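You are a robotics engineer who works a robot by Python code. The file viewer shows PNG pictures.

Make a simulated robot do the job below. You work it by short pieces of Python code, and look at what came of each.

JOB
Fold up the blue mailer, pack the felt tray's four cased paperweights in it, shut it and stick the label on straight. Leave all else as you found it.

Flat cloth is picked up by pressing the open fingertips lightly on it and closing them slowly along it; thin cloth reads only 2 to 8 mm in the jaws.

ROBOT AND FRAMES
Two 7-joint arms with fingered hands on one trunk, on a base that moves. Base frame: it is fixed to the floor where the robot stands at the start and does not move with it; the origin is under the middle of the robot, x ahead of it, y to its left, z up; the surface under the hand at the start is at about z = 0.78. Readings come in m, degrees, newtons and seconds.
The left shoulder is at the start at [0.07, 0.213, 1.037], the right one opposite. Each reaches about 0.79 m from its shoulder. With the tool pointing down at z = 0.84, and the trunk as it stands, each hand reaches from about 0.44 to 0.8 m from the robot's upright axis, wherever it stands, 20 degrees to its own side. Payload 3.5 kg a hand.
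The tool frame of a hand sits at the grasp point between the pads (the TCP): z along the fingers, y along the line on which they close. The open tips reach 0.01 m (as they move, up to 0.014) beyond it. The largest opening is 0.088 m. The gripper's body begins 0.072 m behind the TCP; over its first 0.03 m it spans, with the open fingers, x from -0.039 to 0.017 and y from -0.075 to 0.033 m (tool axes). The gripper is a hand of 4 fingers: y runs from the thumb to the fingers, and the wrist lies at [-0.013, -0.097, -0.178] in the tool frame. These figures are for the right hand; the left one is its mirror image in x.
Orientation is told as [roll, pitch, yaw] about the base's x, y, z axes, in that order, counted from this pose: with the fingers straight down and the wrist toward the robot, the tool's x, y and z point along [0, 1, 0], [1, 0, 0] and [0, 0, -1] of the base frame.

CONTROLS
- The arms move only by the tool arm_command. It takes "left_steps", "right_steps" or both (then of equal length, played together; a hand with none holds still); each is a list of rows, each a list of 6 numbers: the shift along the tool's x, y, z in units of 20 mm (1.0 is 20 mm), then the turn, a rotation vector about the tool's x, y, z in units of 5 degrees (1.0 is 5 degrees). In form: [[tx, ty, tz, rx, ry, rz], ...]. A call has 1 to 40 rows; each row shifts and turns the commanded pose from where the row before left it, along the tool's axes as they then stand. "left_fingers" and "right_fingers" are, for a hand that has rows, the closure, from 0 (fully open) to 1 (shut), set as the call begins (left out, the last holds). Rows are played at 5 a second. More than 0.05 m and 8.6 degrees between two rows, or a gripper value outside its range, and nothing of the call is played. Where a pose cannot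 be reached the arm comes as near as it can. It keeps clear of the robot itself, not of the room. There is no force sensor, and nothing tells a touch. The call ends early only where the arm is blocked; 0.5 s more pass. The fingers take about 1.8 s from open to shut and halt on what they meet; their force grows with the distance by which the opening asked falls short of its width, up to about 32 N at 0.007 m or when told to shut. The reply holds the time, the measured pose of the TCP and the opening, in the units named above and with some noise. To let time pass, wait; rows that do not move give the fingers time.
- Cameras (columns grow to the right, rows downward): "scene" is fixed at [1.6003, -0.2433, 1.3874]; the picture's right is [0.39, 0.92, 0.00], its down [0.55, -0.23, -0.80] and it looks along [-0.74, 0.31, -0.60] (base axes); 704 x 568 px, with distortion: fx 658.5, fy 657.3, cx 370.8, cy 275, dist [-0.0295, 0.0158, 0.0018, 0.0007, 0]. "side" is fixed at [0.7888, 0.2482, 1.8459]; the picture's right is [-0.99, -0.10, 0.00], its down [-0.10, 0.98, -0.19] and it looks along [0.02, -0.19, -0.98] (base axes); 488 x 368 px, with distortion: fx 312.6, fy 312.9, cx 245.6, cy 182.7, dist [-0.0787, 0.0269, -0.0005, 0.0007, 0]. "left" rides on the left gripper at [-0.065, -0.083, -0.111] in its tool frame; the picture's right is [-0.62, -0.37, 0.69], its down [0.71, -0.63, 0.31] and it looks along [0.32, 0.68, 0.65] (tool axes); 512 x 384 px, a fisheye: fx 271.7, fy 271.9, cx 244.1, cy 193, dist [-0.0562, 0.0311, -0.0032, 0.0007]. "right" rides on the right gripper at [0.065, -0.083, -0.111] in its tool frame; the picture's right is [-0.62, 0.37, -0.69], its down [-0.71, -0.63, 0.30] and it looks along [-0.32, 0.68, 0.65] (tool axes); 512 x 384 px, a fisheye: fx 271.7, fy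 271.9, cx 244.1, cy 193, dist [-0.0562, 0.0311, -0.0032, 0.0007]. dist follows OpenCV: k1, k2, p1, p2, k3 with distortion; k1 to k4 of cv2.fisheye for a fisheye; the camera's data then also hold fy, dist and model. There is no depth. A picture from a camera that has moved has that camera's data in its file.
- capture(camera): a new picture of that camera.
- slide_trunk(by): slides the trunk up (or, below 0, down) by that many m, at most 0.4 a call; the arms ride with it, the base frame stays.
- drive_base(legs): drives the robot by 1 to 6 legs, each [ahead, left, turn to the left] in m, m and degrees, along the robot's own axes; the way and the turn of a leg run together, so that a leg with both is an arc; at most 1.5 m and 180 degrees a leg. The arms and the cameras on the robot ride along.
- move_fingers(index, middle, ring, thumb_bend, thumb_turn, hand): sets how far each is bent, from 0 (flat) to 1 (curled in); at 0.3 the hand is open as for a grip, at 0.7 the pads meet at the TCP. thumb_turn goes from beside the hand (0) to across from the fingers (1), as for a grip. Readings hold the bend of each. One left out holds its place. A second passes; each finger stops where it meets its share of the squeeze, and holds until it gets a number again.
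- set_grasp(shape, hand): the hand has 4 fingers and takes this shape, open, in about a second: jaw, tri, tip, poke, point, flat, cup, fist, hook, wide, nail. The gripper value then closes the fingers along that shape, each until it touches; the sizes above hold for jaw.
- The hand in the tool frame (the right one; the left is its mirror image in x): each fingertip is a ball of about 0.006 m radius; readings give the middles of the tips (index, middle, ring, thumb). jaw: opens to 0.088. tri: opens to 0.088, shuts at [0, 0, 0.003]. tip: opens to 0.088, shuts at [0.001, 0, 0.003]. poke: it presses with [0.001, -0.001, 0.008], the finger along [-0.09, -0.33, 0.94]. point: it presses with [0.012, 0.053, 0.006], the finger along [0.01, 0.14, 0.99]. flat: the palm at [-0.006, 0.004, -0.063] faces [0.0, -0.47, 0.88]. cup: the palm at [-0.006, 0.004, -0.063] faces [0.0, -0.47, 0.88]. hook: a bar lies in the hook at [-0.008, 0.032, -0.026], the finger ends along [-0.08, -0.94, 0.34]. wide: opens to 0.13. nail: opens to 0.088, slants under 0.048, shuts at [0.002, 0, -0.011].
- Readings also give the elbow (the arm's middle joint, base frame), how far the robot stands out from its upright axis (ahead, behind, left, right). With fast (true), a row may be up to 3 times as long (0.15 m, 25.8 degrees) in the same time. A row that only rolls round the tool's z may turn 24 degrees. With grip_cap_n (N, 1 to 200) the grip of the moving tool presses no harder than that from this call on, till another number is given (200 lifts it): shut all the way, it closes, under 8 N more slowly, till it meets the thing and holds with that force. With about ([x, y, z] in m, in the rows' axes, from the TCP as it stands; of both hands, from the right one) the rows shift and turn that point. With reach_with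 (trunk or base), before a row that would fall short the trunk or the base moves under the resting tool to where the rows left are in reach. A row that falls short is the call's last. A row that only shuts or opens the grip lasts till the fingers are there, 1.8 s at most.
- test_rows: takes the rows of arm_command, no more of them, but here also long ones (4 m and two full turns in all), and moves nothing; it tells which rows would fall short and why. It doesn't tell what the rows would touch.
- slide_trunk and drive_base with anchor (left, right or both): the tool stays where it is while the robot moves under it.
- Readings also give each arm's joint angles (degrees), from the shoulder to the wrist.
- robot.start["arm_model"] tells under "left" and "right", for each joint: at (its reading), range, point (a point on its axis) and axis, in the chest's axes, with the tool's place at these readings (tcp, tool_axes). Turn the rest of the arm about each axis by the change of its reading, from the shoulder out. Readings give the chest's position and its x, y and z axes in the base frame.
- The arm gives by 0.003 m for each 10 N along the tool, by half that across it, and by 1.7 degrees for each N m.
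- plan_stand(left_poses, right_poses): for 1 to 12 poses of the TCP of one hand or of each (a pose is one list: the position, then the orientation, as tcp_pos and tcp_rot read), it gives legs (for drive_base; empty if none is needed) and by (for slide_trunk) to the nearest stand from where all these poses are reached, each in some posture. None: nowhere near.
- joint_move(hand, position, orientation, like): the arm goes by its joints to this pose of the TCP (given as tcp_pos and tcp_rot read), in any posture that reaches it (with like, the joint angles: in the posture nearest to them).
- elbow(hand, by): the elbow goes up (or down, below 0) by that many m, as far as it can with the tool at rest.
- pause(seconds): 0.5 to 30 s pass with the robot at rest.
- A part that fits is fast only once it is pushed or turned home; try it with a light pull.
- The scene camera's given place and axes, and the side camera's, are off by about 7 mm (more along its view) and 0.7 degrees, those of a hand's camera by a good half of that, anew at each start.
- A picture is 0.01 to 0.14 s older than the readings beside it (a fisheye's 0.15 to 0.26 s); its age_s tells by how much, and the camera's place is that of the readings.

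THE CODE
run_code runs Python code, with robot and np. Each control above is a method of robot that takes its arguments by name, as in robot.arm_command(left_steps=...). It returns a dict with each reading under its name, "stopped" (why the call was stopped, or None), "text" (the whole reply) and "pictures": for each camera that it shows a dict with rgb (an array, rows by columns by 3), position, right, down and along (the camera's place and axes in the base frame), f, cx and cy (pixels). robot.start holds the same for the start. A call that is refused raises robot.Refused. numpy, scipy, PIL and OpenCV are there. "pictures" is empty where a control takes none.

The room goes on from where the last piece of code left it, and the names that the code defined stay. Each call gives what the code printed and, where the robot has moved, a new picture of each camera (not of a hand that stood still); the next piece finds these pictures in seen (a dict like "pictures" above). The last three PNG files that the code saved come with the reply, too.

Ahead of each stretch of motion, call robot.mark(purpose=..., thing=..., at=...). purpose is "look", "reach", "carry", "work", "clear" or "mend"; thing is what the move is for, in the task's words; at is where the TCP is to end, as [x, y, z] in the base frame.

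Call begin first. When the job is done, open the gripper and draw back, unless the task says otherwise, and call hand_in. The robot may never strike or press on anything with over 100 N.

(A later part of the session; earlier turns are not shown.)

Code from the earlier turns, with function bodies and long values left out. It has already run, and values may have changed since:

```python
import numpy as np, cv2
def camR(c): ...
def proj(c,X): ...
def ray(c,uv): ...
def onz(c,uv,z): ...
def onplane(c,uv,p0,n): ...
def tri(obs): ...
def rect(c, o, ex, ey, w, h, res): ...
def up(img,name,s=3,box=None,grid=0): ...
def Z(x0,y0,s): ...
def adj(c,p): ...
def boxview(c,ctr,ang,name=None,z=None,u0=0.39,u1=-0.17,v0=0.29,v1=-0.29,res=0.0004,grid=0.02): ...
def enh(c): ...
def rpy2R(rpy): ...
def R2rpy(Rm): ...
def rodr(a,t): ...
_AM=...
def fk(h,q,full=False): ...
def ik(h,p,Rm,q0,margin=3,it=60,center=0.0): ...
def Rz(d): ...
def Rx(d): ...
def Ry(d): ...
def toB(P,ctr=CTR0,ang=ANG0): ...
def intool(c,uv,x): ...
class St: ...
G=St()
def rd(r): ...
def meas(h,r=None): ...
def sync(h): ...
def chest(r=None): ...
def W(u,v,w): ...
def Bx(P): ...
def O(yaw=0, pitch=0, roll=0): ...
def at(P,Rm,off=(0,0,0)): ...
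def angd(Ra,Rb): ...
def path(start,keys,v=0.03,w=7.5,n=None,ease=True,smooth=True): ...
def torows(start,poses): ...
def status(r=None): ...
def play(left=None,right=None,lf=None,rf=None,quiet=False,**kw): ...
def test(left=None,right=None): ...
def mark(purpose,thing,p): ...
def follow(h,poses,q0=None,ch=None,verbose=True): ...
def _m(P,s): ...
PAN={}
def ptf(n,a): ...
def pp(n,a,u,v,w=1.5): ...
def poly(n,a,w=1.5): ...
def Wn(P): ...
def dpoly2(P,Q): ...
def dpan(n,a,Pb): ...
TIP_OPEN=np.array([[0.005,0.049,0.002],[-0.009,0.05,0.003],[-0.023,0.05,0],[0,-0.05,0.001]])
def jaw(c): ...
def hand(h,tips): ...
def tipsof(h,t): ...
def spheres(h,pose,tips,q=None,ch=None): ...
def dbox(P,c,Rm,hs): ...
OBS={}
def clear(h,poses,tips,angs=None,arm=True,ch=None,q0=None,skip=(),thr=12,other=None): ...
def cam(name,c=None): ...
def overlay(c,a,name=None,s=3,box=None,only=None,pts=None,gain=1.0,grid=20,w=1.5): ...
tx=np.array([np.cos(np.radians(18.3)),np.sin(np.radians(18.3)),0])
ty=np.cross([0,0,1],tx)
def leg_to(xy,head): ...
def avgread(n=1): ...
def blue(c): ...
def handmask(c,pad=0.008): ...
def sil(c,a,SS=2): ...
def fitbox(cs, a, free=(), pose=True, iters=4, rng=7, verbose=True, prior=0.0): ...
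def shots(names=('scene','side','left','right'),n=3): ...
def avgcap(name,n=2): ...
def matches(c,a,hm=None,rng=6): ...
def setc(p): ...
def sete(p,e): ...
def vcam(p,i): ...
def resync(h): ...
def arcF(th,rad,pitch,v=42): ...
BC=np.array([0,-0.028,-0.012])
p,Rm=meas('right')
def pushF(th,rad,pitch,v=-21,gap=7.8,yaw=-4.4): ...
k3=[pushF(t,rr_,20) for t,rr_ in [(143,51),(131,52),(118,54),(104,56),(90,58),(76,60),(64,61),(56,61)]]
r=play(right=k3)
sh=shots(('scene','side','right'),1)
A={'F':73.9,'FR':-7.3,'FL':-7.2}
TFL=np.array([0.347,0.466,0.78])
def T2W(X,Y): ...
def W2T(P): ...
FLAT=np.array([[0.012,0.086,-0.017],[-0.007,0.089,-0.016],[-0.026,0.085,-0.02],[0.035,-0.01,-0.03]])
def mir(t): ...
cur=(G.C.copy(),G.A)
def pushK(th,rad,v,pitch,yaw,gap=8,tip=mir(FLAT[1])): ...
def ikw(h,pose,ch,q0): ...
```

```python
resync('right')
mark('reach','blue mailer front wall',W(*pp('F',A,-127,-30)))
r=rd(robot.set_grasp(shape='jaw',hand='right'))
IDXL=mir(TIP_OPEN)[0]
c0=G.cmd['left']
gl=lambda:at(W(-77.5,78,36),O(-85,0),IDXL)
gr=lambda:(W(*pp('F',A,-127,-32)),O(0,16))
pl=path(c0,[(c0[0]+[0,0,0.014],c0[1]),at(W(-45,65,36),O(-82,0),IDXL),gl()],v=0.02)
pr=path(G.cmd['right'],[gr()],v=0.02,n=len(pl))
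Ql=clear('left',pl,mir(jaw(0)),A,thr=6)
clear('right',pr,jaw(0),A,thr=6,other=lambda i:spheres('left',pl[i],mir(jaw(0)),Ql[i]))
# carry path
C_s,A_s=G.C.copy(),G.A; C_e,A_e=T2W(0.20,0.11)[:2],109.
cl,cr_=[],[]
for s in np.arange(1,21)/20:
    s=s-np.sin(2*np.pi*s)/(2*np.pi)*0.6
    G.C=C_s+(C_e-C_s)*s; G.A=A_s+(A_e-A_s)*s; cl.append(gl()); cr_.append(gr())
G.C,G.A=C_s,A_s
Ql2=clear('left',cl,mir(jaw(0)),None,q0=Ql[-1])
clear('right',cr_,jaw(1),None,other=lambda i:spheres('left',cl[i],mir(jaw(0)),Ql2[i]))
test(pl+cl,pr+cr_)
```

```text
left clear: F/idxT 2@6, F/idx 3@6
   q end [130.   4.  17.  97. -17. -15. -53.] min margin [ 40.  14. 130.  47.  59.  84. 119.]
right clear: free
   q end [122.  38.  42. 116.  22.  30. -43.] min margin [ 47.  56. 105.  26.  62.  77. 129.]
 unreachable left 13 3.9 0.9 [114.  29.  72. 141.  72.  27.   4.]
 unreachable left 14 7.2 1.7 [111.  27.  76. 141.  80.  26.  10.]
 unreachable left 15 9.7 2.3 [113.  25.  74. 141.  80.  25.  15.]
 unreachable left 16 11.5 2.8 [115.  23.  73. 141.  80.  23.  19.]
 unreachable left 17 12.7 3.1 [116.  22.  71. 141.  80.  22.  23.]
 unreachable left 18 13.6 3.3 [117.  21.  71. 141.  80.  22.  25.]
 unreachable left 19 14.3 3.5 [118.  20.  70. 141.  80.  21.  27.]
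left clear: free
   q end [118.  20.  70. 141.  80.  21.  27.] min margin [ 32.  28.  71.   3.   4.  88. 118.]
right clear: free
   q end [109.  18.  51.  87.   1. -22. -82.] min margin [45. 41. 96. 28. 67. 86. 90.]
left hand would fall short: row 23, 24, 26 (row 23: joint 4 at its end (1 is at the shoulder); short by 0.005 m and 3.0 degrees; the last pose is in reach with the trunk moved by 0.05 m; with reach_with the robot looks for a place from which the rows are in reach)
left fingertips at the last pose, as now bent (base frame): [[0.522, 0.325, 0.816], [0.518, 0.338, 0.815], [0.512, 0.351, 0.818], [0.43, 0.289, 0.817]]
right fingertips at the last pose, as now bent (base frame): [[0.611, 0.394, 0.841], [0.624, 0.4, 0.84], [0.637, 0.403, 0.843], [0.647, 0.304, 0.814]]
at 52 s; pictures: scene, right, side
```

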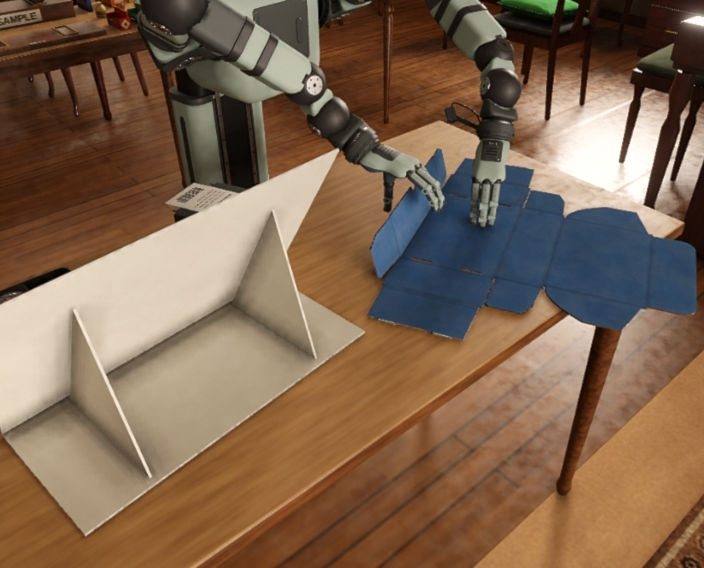

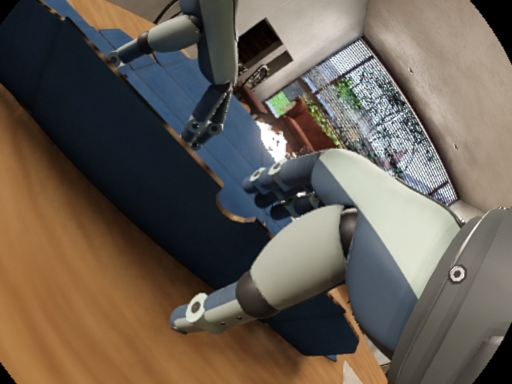

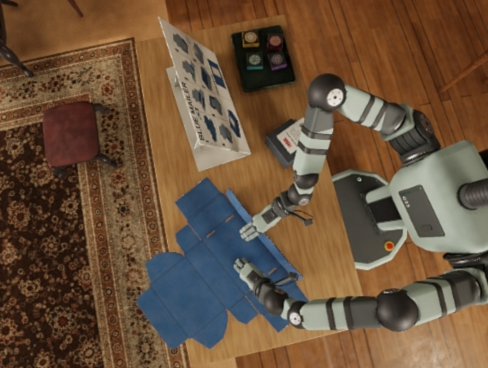

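```python
cl,cr_=[],[]
for s in np.arange(1,21)/20:
    s=s-np.sin(2*np.pi*s)/(2*np.pi)*0.6
    G.C=C_s+(C_e-C_s)*s; G.A=A_s+(A_e-A_s)*s; cl.append(at(W(-78.5,78,36),O(-85-50*s,0),IDXL)); cr_.append(gr())
G.C,G.A=C_s,A_s
Ql2=clear('left',cl,mir(jaw(0)),None,q0=Ql[-1])
test(pl+cl,pr+cr_)
r=play(pl,pr,quiet=True)
r=play(right=[pr[-1]],rf=1.0,grip_cap_n=20)
print(r['right_fingertips'])
```

```text
left clear: free
   q end [139.  45.  30. 136.  19.   6. -67.] min margin [ 30.  28. 117.   8.  65. 101. 105.]
every row is in reach
left fingertips at the last pose, as now bent (base frame): [[0.523, 0.324, 0.816], [0.53, 0.336, 0.815], [0.536, 0.348, 0.818], [0.436, 0.372, 0.817]]
right fingertips at the last pose, as now bent (base frame): [[0.611, 0.394, 0.841], [0.624, 0.4, 0.84], [0.637, 0.403, 0.843], [0.647, 0.304, 0.814]]
left B [-77.  126.5  37.2] err mm [-0.2 -0.7 -0.8] deg 0.2 jaw gap 0.0825 bend [0.3, 0.3, 0.3, 0.35, 0.97] q [132.7, -8.2, 3.0, 96.8, -34.5, -10.6, -43.9]
    tips B [[-78.0, 77.2, 35.8], [-63.3, 78.4, 34.2], [-50.2, 78.5, 37.6], [-81.7, 176.7, 36.3]]
right B [-89.8 -29.7  49.5] err mm [ 1.1  2.3 -0. ] deg 0.2 jaw gap 0.0 bend [0.71, 0.72, 0.71, 0.68, 1.0] q [126.3, 34.5, 36.3, 117.2, 18.2, 30.0, -40.3]
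    tips B [[-87.9, -23.8, 46.9], [-87.8, -38.8, 48.6], [-88.4, -52.5, 48.9], [-98.3, -29.4, 45.0]]
t 58.0 stopped None chest [0.1992, 0.0594, 1.036]
[[0.0059, 0.0011, 0.003], [-0.0091, 0.0017, 0.0014], [-0.0228, 0.0012, 0.0009], [0.0003, -0.0094, 0.002]]
at 58 s; pictures: scene, right, left, side
```

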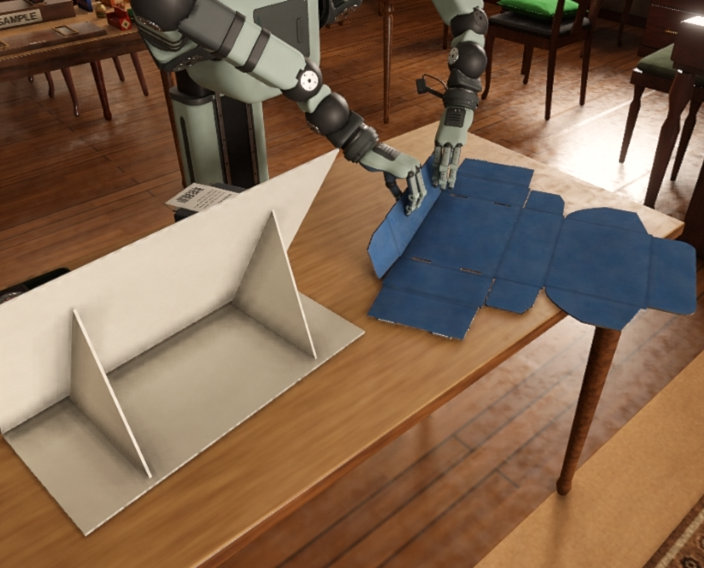

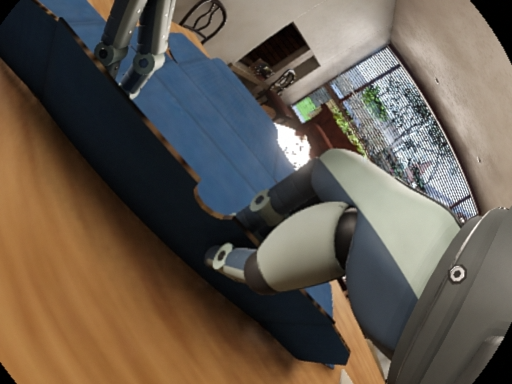

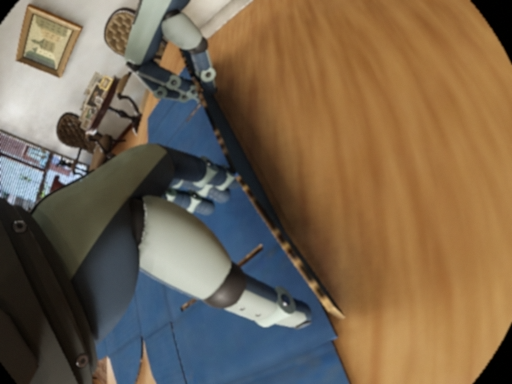

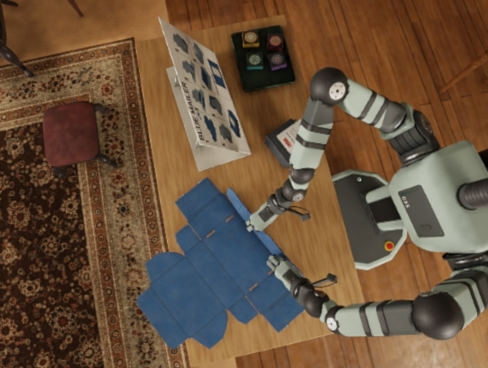

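```python
mark('carry','blue mailer',cr_[-1])
r=play(cl,cr_)
G.C,G.A=C_e.copy(),A_e
sh=shots(('scene','side'),1)
A=fitbox([sh['scene'],sh['side']],dict(A,K=-2,T=-1),free=('F','K','T'),iters=4,rng=10)
print(W2T(G.C)); status()
overlay(sh['scene'],A,'a.png',4,(310,50,680,280),w=3,grid=20)
overlay(sh['side'],A,'b.png',6,(220,190,420,368),w=3,grid=20)
```

```text
left B [-164.2  268.9   39. ] err mm [ 0.1 -0.8  1. ] deg 0.1 jaw gap 0.0824 bend [0.29, 0.3, 0.3, 0.35, 0.97] q [147.3, 1.3, -9.8, 136.9, -36.5, 8.2, -60.7]
    tips B [[-153.1, 218.7, 36.9], [-139.6, 225.4, 36.1], [-127.0, 228.5, 39.4], [-180.5, 316.6, 38.0]]
right B [-58.6 162.6  51. ] err mm [1.8 0.8 1.5] deg 0.2 jaw gap 0.0 bend [0.71, 0.71, 0.71, 0.68, 1.0] q [112.7, 15.3, 43.6, 88.0, -7.1, -21.0, -76.7]
    tips B [[-63.6, 166.1, 48.0], [-49.5, 160.3, 50.2], [-37.5, 153.7, 50.5], [-62.2, 155.0, 45.8]]
t 63.1 stopped None chest [0.1988, 0.0592, 1.0376]
fit: shift from start [-43.1 241.2] ang 109.10 {'F': 68.2, 'K': 2.6, 'T': -5.2} n 347 med 0.32 {'F': 53, 'K': 0, 'T': 5}
[0.201 0.108]
left B [-43.1 109.7  39. ] err mm [-0.7 -0.4  1. ] deg 0.1 jaw gap 0.0824 bend [0.29, 0.3, 0.3, 0.35, 0.97] q [147.3, 1.3, -9.8, 136.9, -36.5, 8.2, -60.7]
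    tips B [[-83.2, 77.5, 36.9], [-71.3, 68.3, 36.1], [-62.9, 58.4, 39.4], [-7.6, 145.4, 38.0]]
right B [-91.7 -32.2  51. ] err mm [ 1.5 -1.2  1.5] deg 0.2 jaw gap 0.0 bend [0.71, 0.71, 0.71, 0.68, 1.0] q [112.7, 15.3, 43.6, 88.0, -7.1, -21.0, -76.7]
    tips B [[-90.8, -26.1, 48.0], [-89.7, -41.3, 50.2], [-90.4, -55.0, 50.5], [-100.1, -32.2, 45.8]]
t 63.1 stopped None chest [0.1988, 0.0592, 1.0376]
at 63 s; pictures: scene, right, left, side, a.png, b.png
```

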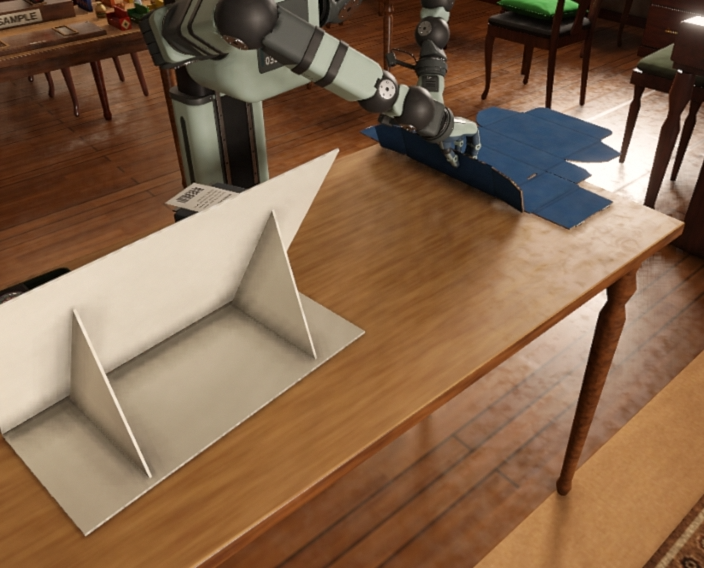

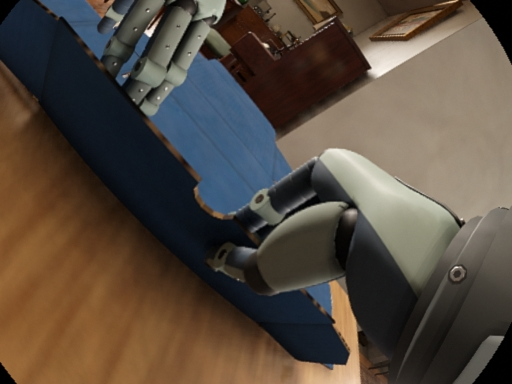

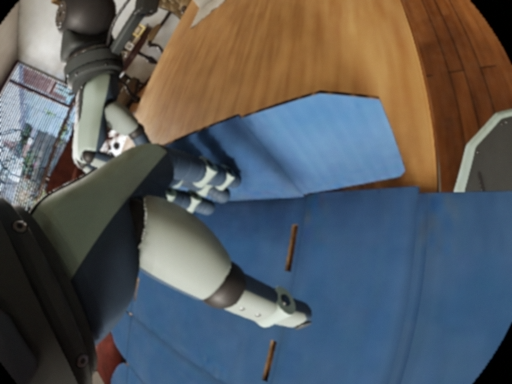

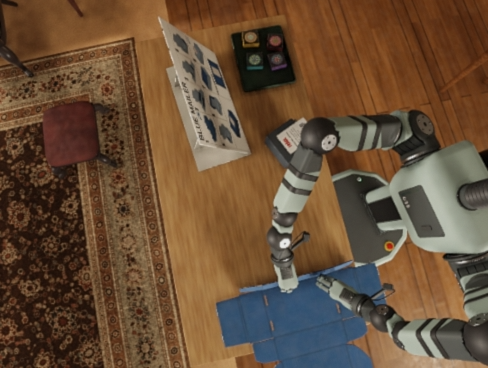

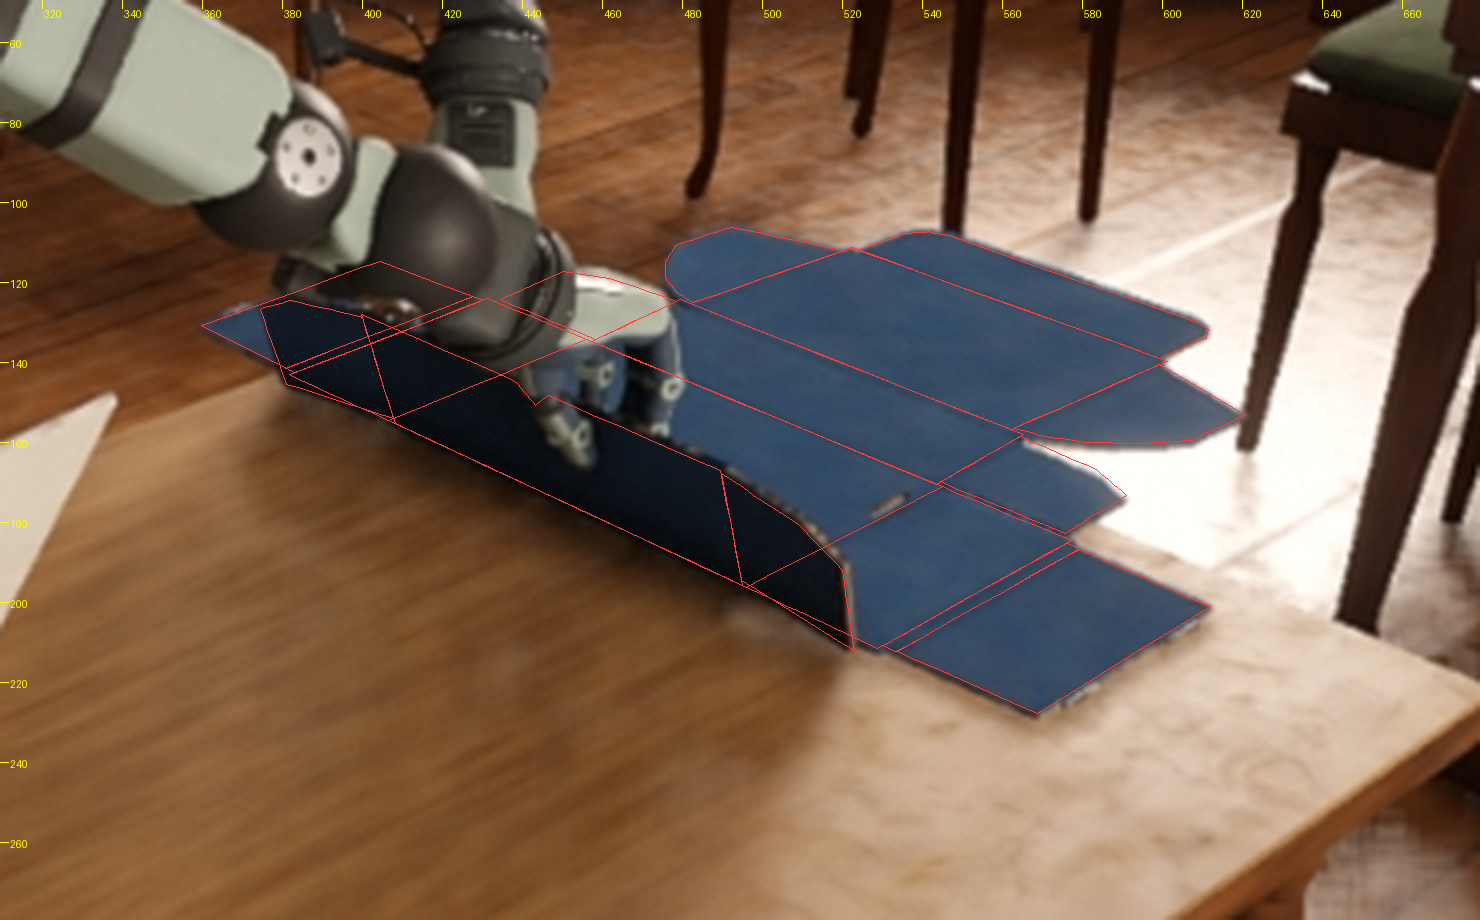

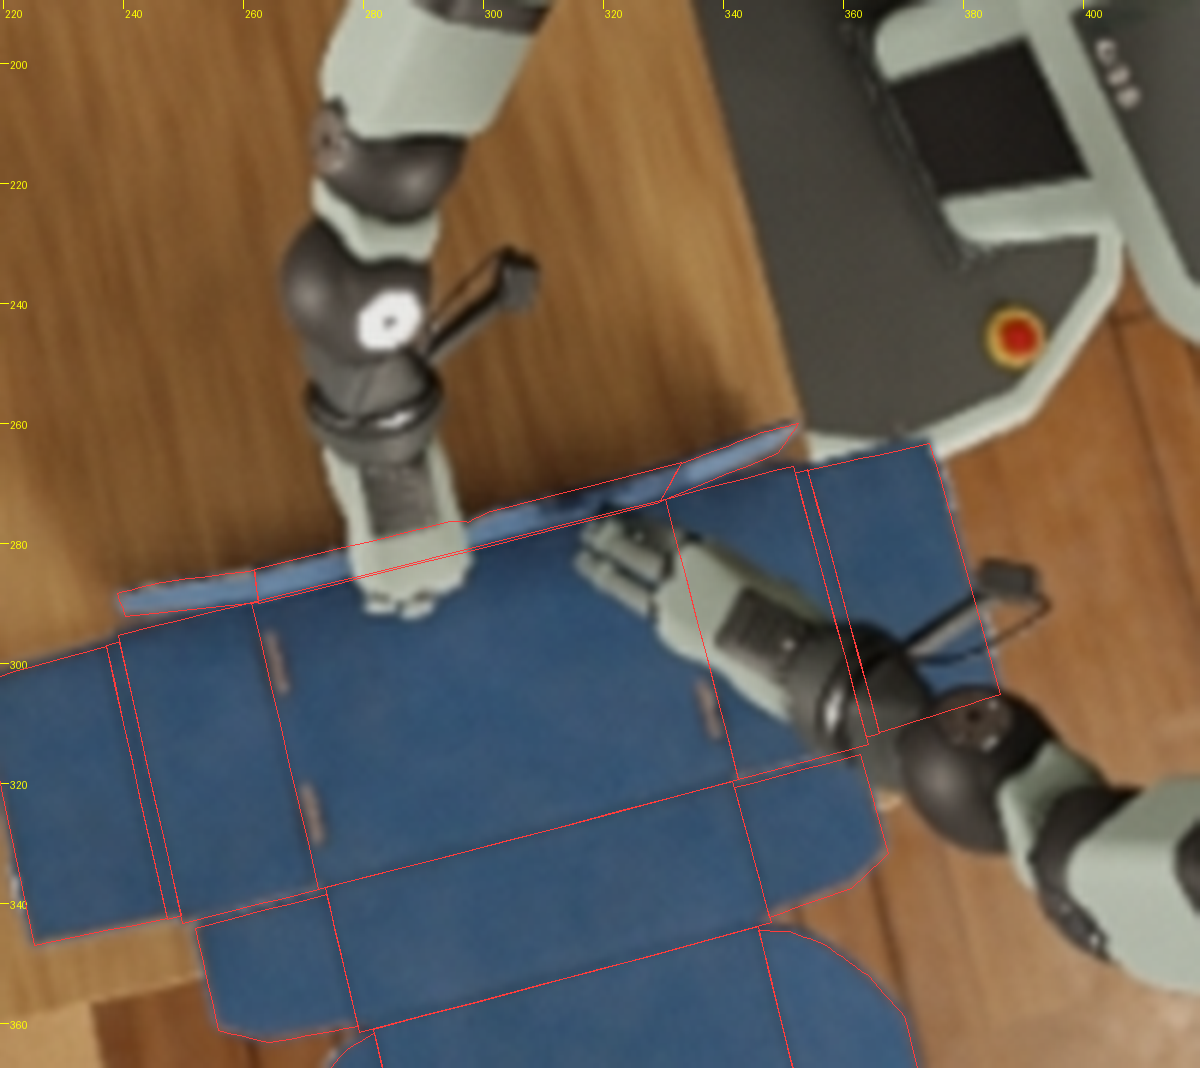

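```python
A={'F':73.9,'FR':-7.3,'FL':-7.2,'K':0,'T':-2.5}
resync('left'); resync('right')
cr0=G.cmd['right']; cl0=G.cmd['left']
pr=[cr0]*3+path(cr0,[(W(-101,-25,88),O(-2,8)),(W(-92,10,118),O(-8,-10))],v=0.018)
pl=path(cl0,[(W(-15,125,52),O(-138,3)),(W(100,215,60),O(-146,25)),(W(215,290,45),O(-150,45))],v=0.035,n=len(pr)+2)
Ql=clear('left',pl,mir(jaw(0)),A,thr=10)
clear('right',pr,jaw(0.2),A,thr=8,other=lambda i:spheres('left',pl[i],mir(jaw(0)),Ql[i]))
def pushK(th,rad,v,pitch,yaw=-152,gap=8,tip=mir(FLAT[1])):
    t=np.radians(th); return at(W(77+rad*np.cos(t)+gap*np.sin(t),v,1.5+rad*np.sin(t)-gap*np.cos(t)),O(yaw,pitch),tip)
pl2=path(pl[-1],[at(W(170,225,-22),O(-152,53),mir(FLAT[1])),at(W(160,130,-26),O(-152,55),mir(FLAT[1])),at(W(143,45,-14),O(-152,55),mir(FLAT[1]))],v=0.03)
clear('left',pl2,mir(FLAT),A,q0=Ql[-1],thr=15)
test(pl+pl2,pr)
```

```text
unreachable left 9 14.2 4.2 [163.  69. -69.  98. -81. -62. -89.]
 unreachable left 10 22.5 6.8 [163.  70. -68.  95. -81. -63. -88.]
left clear: free
   q end [163.  70. -68.  95. -81. -63. -88.] min margin [ 7. 31. 78.  4.  3. 52. 66.]
right clear: free
   q end [130.   2.  52.  88.  24. -31. -61.] min margin [40. 25. 95. 55. 60. 84. 95.]
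 unreachable left 0 16.3 5.2 [163.  80. -65.  87. -81. -67. -86.]
 unreachable left 6 6.7 2.2 [ 165.  109.  -30.   68.   -5.  -87. -134.]
 unreachable left 7 33.3 3.5 [ 165.  110.  -19.   71.   26.  -84. -155.]
 unreachable left 8 29.4 9.0 [ 165.  110.  -27.   75.  -10.  -75. -126.]
 unreachable left 9 38.2 11.5 [ 165.  110.  -24.   78.   -7.  -70. -126.]
 unreachable left 10 46.1 13.5 [ 165.  110.  -23.   81.   -7.  -65. -126.]
 unreachable left 11 52.5 15.1 [ 165.  111.  -22.   83.   -7.  -62. -126.]
 unreachable left 12 56.7 16.1 [ 165.  111.  -21.   85.   -7.  -59. -126.]
left clear: K/midT 8@12, T/ringT 9@12, K/ringT 10@12, K/idxT 10@12, K/mid 10@12, T/mid 10@12, T/midT 10@12, T/ring 11@12, K/idx 12@12, T/idx 14@12, K/ring 15@12
   q end [ 165.  111.  -21.   85.   -7.  -59. -126.] min margin [ 5. 35. 82. 57.  3. 23. 17.]
left hand would fall short: row 18, 19, 20, 21, 22, 23, 24 (row 18: joint 1 at its end (1 is at the shoulder); short by 0.007 m and 0.0 degrees; another posture of the arm reaches the last pose; with reach_with the robot looks for a place from which the rows are in reach)
left fingertips at the last pose, as now bent (base frame): [[0.468, 0.543, 0.724], [0.478, 0.553, 0.723], [0.485, 0.565, 0.725], [0.428, 0.586, 0.642]]
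right fingertips at the last pose, as now bent (base frame): [[0.586, 0.335, 0.893], [0.6, 0.34, 0.894], [0.614, 0.342, 0.895], [0.593, 0.327, 0.895]]
at 63 s; pictures: scene, side
```

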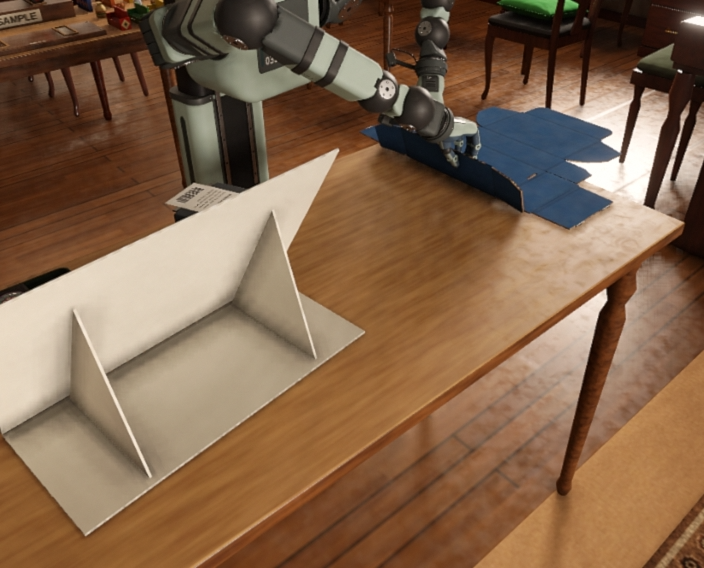

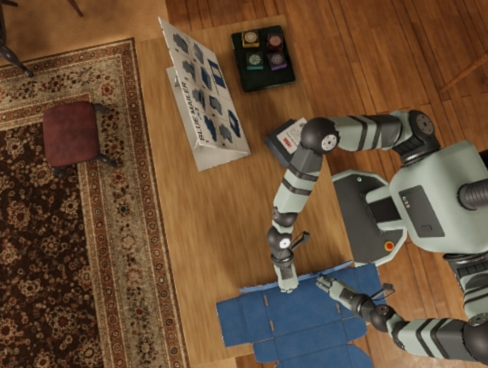

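```python
rng_=np.random.default_rng(0)
def allik(h,pose,n=25,ch=None):
    ch=ch or chest(); m=_AM[h]; out=[]
    for i in range(n):
        q0=m['rng'][:,0]+(m['rng'][:,1]-m['rng'][:,0])*(0.1+0.8*rng_.random(7))
        q,ep,er=ik(h,ch[1].T@(pose[0]-ch[0]),ch[1].T@pose[1],q0,it=50)
        if ep<.002 and er<1: out.append(q)
    return sorted(out,key=lambda q:q[0])
for th,pi in [(-8,54),(60,30),(140,0)]:
    print('th',th)
    for q in allik('left',pushK(th,64,40,pi))[::2]: print('  ',np.round(q),np.round(fk('left',q,True)[2][3],2))
print('cur',G.last['left_joint angles'])
```

```text
th -8
   [ 33.  45. 116.  29. -46. -96. -86.] [ 0.2   0.4  -0.18]
   [  33.   51.  112.   39.  -31.  -89. -101.] [ 0.19  0.43 -0.17]
   [  33.   52.  112.   41.  -27.  -89. -104.] [ 0.19  0.43 -0.16]
   [  34.   40.  121.   20.  -52. -103.  -79.] [ 0.21  0.38 -0.19]
   [  36.   35.  126.   12.  -53. -110.  -77.] [ 0.23  0.36 -0.19]
   [  41.   54.  111.   40.   29.  -89. -153.] [ 0.21  0.43 -0.14]
th 60
   [  47.   78.  122.   82.   44.  -54. -143.] [ 0.14  0.5  -0.05]
   [  63.   80.   99.   84.   32.  -56. -136.] [ 0.14  0.5  -0.03]
   [107.  51. -11.  71. -81. -39. -69.] [0.25 0.44 0.03]
   [110.  54.  -7.  74. -74. -44. -73.] [0.24 0.45 0.03]
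   [ 112.   76.   32.   86.   -5.  -58. -114.] [0.15 0.5  0.01]
th 140
   [  58.   69.  136.  105.   78.  -16. -125.] [ 0.18  0.48 -0.05]
   [  66.   72.  124.  106.   72.  -18. -123.] [ 0.18  0.49 -0.03]
   [ 103.   75.   77.  109.   57.  -24. -119.] [0.17 0.49 0.02]
   [123.   2. -49. 105. -81. -14. -72.] [0.32 0.24 0.15]
   [129.   7. -42. 107. -70. -19. -74.] [0.31 0.27 0.17]
   [ 135.   68.   35.  110.   39.  -28. -113.] [0.17 0.48 0.07]
   [148.  47.  -1. 112.   2. -31. -99.] [0.2  0.43 0.16]
cur [147.3, 1.3, -9.8, 136.9, -36.5, 8.2, -60.7]
at 63 s; pictures: none, as the robot has not moved
```

```python
def quick(h,pose,tips,a,q0,skip=('idxT','midT','ringT')):
    ch=chest(); q,ok_=ikw(h,pose,ch,q0); P,r,N=spheres(h,pose,tips,q); Pb=Bx(P); best=(99,)
    k=~np.isin(N,skip)
    for n in PAN:
        d=(dpan(n,a,Pb)-r*1000)[k]
        if d.min()<best[0]: best=(round(d.min()),n,N[k][d.argmin()])
    for n,o in OBS.items():
        d=((dbox(P,*o)-r)*1000)[k]
        if d.min()<best[0]: best=(round(d.min()),n,N[k][d.argmin()])
    return ok_,np.round(q).astype(int).tolist(),best
for yw in [-115,-125,-135]:
  for pi in [34,40,46]:
    for v in [85]:
        print(yw,pi,v,quick('left',pushK(0,64,v,pi,yw),mir(FLAT),A,[130,40,-10,100,-30,-30,-70]))
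for th,pi,yw in [(30,25,-130),(60,12,-140),(90,5,-150),(120,0,-155),(138,0,-155)]:
    print(th,quick('left',pushK(th,64,80,pi,yw),mir(FLAT),dict(A,K=th),[130,40,-10,100,-30,-30,-70]))
```

```text
-115 34 85 (np.True_, [125, 77, -22, 111, -55, -12, -108], (-11, 'TL', np.str_('palm')))
-115 40 85 (np.True_, [124, 97, -4, 108, -35, -22, -118], (-6, 'TL', np.str_('palm')))
-115 46 85 (np.True_, [139, 107, -13, 104, -30, -29, -122], (1, 'T', np.str_('ring')))
-125 34 85 (np.True_, [122, 76, -15, 102, -51, -25, -104], (-18, 'TL', np.str_('palm')))
-125 40 85 (np.True_, [91, 82, 18, 97, -51, -30, -105], (-9, 'TL', np.str_('palm')))
-125 46 85 (np.True_, [62, 78, 44, 90, -63, -31, -101], (1, 'T', np.str_('ring')))
-135 34 85 (np.True_, [111, 76, -1, 92, -48, -38, -101], (-20, 'TL', np.str_('palm')))
-135 40 85 (np.True_, [82, 78, 29, 86, -53, -42, -99], (-11, 'TL', np.str_('palm')))
-135 46 85 (np.True_, [54, 75, 57, 78, -61, -45, -94], (1, 'T', np.str_('ring')))
30 (np.True_, [137, 58, -35, 107, -56, -23, -96], (-5, 'K', np.str_('idx')))
60 (np.True_, [143, 39, -40, 110, -53, -28, -90], (-5, 'K', np.str_('idx')))
90 (np.True_, [144, 30, -36, 110, -48, -33, -89], (0, 'K', np.str_('idx')))
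120 (np.True_, [145, 23, -32, 113, -44, -32, -90], (4, 'K', np.str_('idx')))
138 (np.True_, [144, 23, -30, 116, -42, -29, -91], (5, 'K', np.str_('idx')))
at 63 s; pictures: none, as the robot has not moved
```

```python
FL_=mir(FLAT[1])
pl=path(cl0,[(W(-15,125,52),O(-132,3)),at(W(110,190,50),O(-124,22),FL_),at(W(178,222,22),O(-120,33),FL_)],v=0.035,n=len(pr)+1)
Ql=clear('left',pl,mir(jaw(0)),A,thr=10)
pl2=path(pl[-1],[at(W(180,218,-14),O(-120,36),FL_),at(W(172,175,-27),O(-120,37),FL_),at(W(150,100,-26),O(-120,37),FL_),at(W(143,85,-20),O(-120,37),FL_)],v=0.03)
Ql2=clear('left',pl2,mir(FLAT),A,q0=Ql[-1],thr=15)
TH=[-8,0,8,17,27,38,50,62,74,86,97]
def kpose(t,v=80): return pushK(t,64,v,np.interp(t,[0,30,60,90,140],[37,28,17,8,2]),np.interp(t,[0,30,60,90,140],[-120,-128,-140,-150,-155]))
pl3=[kpose(t) for t in TH]
Ql3=clear('left',pl3,mir(FLAT),lambda i:dict(A,K=max(0,TH[i])),q0=Ql2[-1],thr=8)
test(pl+pl2+pl3,pr)
```

```text
unreachable left 1 5.9 1.7 [133. -10. -46. 140. -79.   4. -75.]
 unreachable left 2 10.7 3.0 [132.   2. -49. 140. -79.  -1. -85.]
 unreachable left 3 11.5 3.3 [131.  15. -53. 140. -79.  -6. -96.]
 unreachable left 4 7.0 2.0 [ 131.   28.  -59.  140.  -79.  -11. -106.]
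left clear: free
   q end [ 148.   73.  -72.  107.  -80.  -30. -106.] min margin [20. 13. 75.  4.  4. 85. 58.]
left clear: TL/palm 0@6, TL/ring 8@6, TL/mid 9@6, T/ring 11@6, T/mid 12@6, T/ringT 13@6, K/mid 13@6, table/idxT 13@6, KL/idx 13@6, K/midT 14@6, K/idx 14@6, KL/mid 15@6
   q end [ 136.   93.  -16.  103.  -33.  -27. -115.] min margin [26. 54. 82. 41.  7. 82. 57.]
left clear: TL/palm -13@1, K/idxT -7@8, TL/ring -5@1, K/idx -5@6, TL/mid -5@1, T/ring -3@1, KL/idx -2@4, T/mid -1@1, K/mid -1@1, T/ringT -1@1, T/idx 0@7, K/midT 0@5, TL/idx 1@5, T/idxT 2@10, K/ringT 3@1, KL/mid 4@1, T/midT 6@5, K/ring 7@1, TL/idxT 7@10
   q end [142.  30. -37. 110. -54. -32. -89.] min margin [ 28.  53. 109.  34.  27.  82.  57.]
left hand would fall short: row 3, 4, 5 (row 3: joint 4 at its end (1 is at the shoulder); short by 0.029 m and 3.0 degrees; another posture of the arm reaches the last pose; with reach_with the robot looks for a place from which the rows are in reach)
left fingertips at the last pose, as now bent (base frame): [[0.435, 0.488, 0.823], [0.444, 0.499, 0.822], [0.453, 0.509, 0.825], [0.364, 0.558, 0.811]]
right fingertips at the last pose, as now bent (base frame): [[0.586, 0.335, 0.893], [0.6, 0.34, 0.894], [0.614, 0.342, 0.895], [0.593, 0.327, 0.895]]
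at 63 s; pictures: scene, side
```

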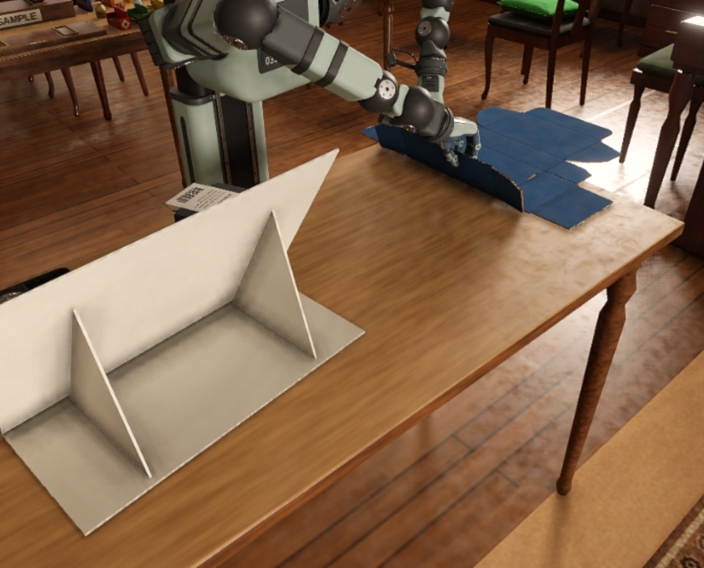

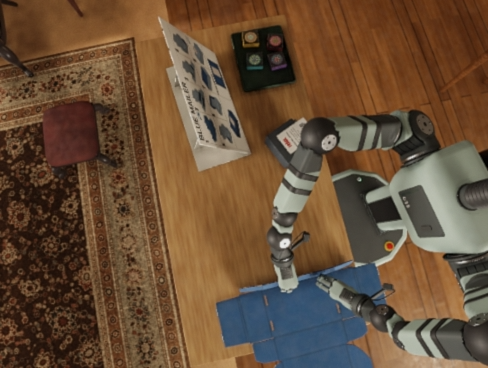

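```python
pl=path(cl0,[(W(10,100,50),O(-136,0)),(W(130,150,55),O(-130,12)),at(W(182,222,22),O(-121,32),FL_)],v=0.035)
Ql=clear('left',pl,mir(jaw(0)),A,thr=10)
clear('right',pr,jaw(0.2),A,thr=8,other=lambda i:spheres('left',pl[i],mir(jaw(0)),Ql[i]))
t=robot.test_rows(left_steps=torows(cl0,pl+pl2+pl3))['text']; print(t[:300])
if 'every row' in t:
    mark('reach','blue mailer back wall',pl2[-1])
    r=play(pl,pr,rf=0.15)
    r=rd(robot.set_grasp(shape='flat',hand='right')); r=rd(robot.set_grasp(shape='flat',hand='left')); status()
    print(r['right_fingertips'],r['left_fingertips'])
```

```text
left clear: free
   q end [ 148.   72.  -72.  106.  -80.  -31. -104.] min margin [21. 29. 75. 11.  4. 84. 67.]
right clear: free
   q end [130.   2.  52.  88.  24. -31. -61.] min margin [40. 25. 95. 55. 60. 84. 95.]
every row is in reach
left fingertips at the last pose, as now bent (base frame): [[0.435, 0.488, 0.823], [0.444, 0.499, 0.822], [0.453, 0.509, 0.825], [0.363, 0.558, 0.812]]
left B [210.6 283.3 -39.4] err mm [ 0.1  0.2 -0.7] deg 0.2 jaw gap 0.0812 bend [0.31, 0.3, 0.3, 0.35, 0.97] q [151.1, 72.4, -74.5, 107.5, -78.3, -31.3, -105.9]
    tips B [[184.4, 249.9, -16.5], [196.3, 241.4, -15.9], [207.8, 235.4, -12.5], [232.4, 319.5, -66.9]]
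right B [-92.2  10.2 116.1] err mm [-0.2  0.2 -1.9] deg 0.4 jaw gap 0.0746 bend [0.36, 0.36, 0.36, 0.36, 0.98] q [133.1, 0.8, 45.8, 89.8, 15.2, -31.5, -55.7]
    tips B [[-48.4, 8.8, 105.9], [-51.9, -5.1, 106.4], [-52.3, -18.5, 108.5], [-135.5, 16.6, 120.3]]
t 66.1 stopped None chest [0.1966, 0.0612, 1.0369]
left B [210.9 283.2 -39.2] err mm [ 0.4  0.1 -0.5] deg 0.2 flat gap 0.0002 bend [0.01, 0.02, 0.05, 0.72, 0.2] q [151.1, 72.3, -74.5, 107.6, -78.2, -31.2, -105.8]
    tips B [[172.8, 239.4, 19.2], [184.0, 221.7, 19.0], [203.0, 219.2, 15.0], [167.8, 288.4, 15.5]]
right B [-91.7  10.5 116.3] err mm [ 0.3  0.5 -1.7] deg 0.4 flat gap 0.0 bend [0.01, 0.0, 0.01, 0.32, 0.0] q [133.1, 0.8, 45.8, 89.8, 15.3, -31.5, -55.7]
    tips B [[-10.2, 8.5, 120.9], [-2.9, -11.5, 116.7], [-11.8, -28.5, 122.5], [-34.2, 38.6, 146.1]]
t 68.0 stopped None chest [0.1963, 0.0613, 1.0369]
[[0.0096, 0.0791, -0.0182], [-0.0091, 0.0897, -0.0157], [-0.0272, 0.0824, -0.0204], [0.036, 0.0472, -0.0383]] [[-0.0099, 0.0795, -0.0192], [0.0088, 0.0873, -0.0141], [0.0264, 0.0786, -0.0148], [-0.0395, 0.0442, -0.037]]
at 68 s; pictures: scene, right, left, side
```

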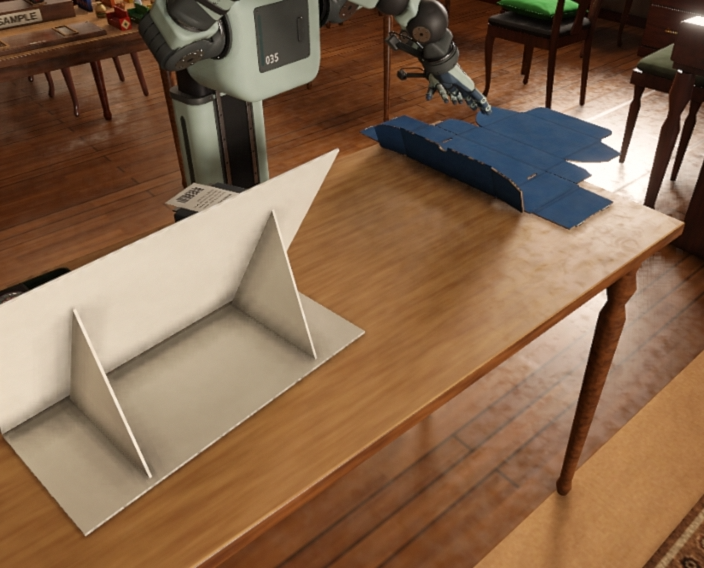

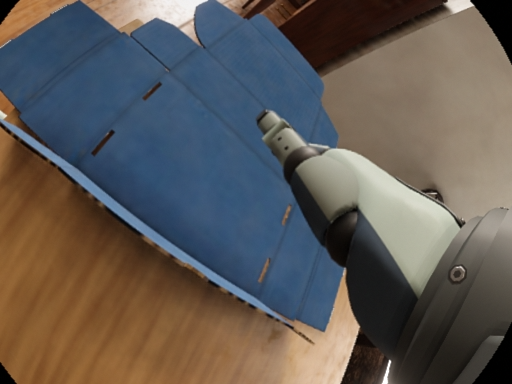

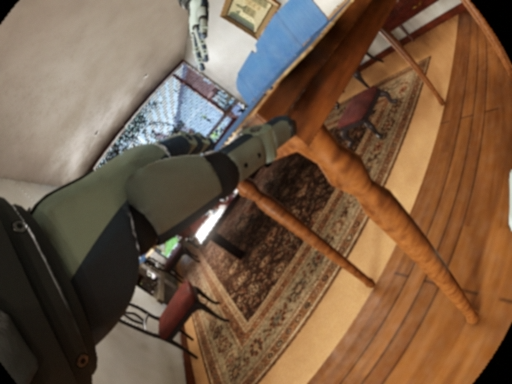

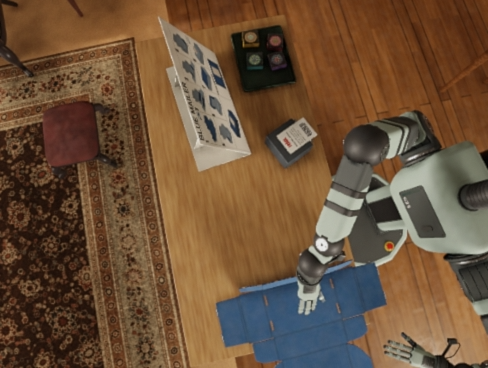

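```python
FLAT=np.array([[0.0096,0.0791,-0.0182],[-0.009,0.0895,-0.0155],[-0.0272,0.0824,-0.0204],[0.036,0.047,-0.038]]); FL_=mir(FLAT[1])
sh={k:cam(k) for k in ['scene','side','right']}
A=fitbox(list(sh.values()),A,free=('F','FL','FR'),iters=3,rng=6)
resync('right'); resync('left')
def settle(h,pose,tips,n,a,parts=('idxT','midT','ringT'),depth=0.):
    # shift a pose along panel n's normal till the nearest listed part just touches
    P,r,N=spheres(h,pose,tips); Rm,t=ptf(n,a); q=(Bx(P)-t)@Rm; k=np.isin(N,parts)
    side=np.sign(((Bx(pose[0]-pose[1]@np.array([0,0.05,0.1]))-t)@Rm)[2]-1.5) if False else -1
    d=(-(q[k,2])-r[k]*1000).min()
    return (pose[0]+Rz(G.A)@Rm[:,2]*(d+depth)/1000,pose[1])
def kpose(t,v=75,rad=64):
    ps=pushK(t,rad,v,np.interp(t,[0,30,60,90,140],[37,28,17,8,2]),np.interp(t,[0,30,60,90,140],[-120,-128,-140,-150,-155]),tip=FL_)
    return settle('left',ps,mir(FLAT),'K',{'K':t})
for pi in [-13,-16]:
    hold=at(W(2,50,9.3),O(-6,pi),FLAT[1])
    Qr=clear('right',[hold],FLAT,dict(A,K=0),thr=14)
    for t in [120,130,138]: clear('right',[hold],FLAT,dict(A,K=t,T=0),thr=3,arm=False,skip=('B','table'))
pl2=path(G.cmd['left'],[at(W(182,218,-16),O(-120,36),FL_),at(W(175,175,-29),O(-120,37),FL_),at(W(152,100,-28),O(-120,37),FL_),at(W(144,78,-22),O(-120,37),FL_)],v=0.03)
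Ql2=clear('left',pl2,mir(FLAT),A,thr=15)
TH=[-8,0,8,17,27,38,50,62,74,86,97,108,118,127,134,138]
pl3=[kpose(t) for t in TH]
Ql3=clear('left',pl3,mir(FLAT),lambda i:dict(A,K=max(0,TH[i]),T=0),q0=Ql2[-1],thr=6,other=spheres('right',hold,FLAT,Qr[0]))
```

```text
fit: shift from start [-42.9 240.1] ang 109.39 {'F': 66.9, 'FL': -3.3, 'FR': -2.6} n 546 med 0.52 {'F': 46, 'FL': 20, 'FR': 22}
right clear: B/midT 0@0, table/midT 3@0, B/idxT 5@0, B/ringT 7@0, B/mid 7@0, table/idxT 8@0, table/ringT 10@0, table/mid 10@0, B/idx 11@0, B/ring 13@0, F/thb 13@0
   q end [124.  -4.  46.  98.  18. -16. -57.] min margin [ 46.  19. 101.  46.  66.  99. 115.]
right clear: free
right clear: U/wrist -10@0
right clear: U/wrist -39@0, T/wrist -9@0, T/palm -2@0, U/palm -1@0
right clear: B/midT 0@0, table/midT 3@0, B/idxT 6@0, B/ringT 7@0, B/mid 7@0, table/idxT 9@0, table/ringT 10@0, table/mid 10@0, B/idx 12@0, B/ring 13@0
   q end [125.  -6.  47.  96.  20. -19. -56.] min margin [ 45.  17. 100.  48.  64.  96. 116.]
right clear: free
right clear: U/wrist -23@0
right clear: U/wrist -35@0, T/wrist -14@0, T/palm -10@0, U/palm -8@0
left clear: TL/palm 1@7, TL/ring 10@7, TL/mid 10@7, table/thT 11@7, T/ring 13@7, T/mid 14@7, KL/idx 14@7, K/mid 15@7
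   q end [ 137.   96.  -14.  104.  -29.  -26. -117.] min margin [23. 51. 80. 40.  7. 83. 55.]
left clear: TL/palm -12@1, TL/mid -4@1, TL/ring -4@1, T/mid -2@1, KL/idx -2@2, T/ring -2@1, K/idx -1@3, K/mid -1@1, KL/thT -1@4, TL/idx -0@3, K/idxT -0@5, K/midT -0@2, T/ringT 0@1, T/idx 3@4, KL/th 3@4, K/ringT 5@1, T/idxT 5@10, KL/mid 5@1, T/midT 6@1
   q end [139.  20. -33. 115. -51. -27. -88.] min margin [ 28.  43. 109.  29.  28.  83.  55.]
at 68 s; pictures: none, as the robot has not moved
```

```python
overlay(sh['scene'],A,'a.png',5,(350,90,630,240),w=1.5,grid=20,gain=1.5)
overlay(sh['right'],A,'b.png',4,(0,0,380,384),w=1.5,grid=20)
overlay(sh['side'],A,'c.png',7,(210,240,400,368),w=1.5,grid=20)
```

```text
at 68 s; pictures: a.png, b.png, c.png
```

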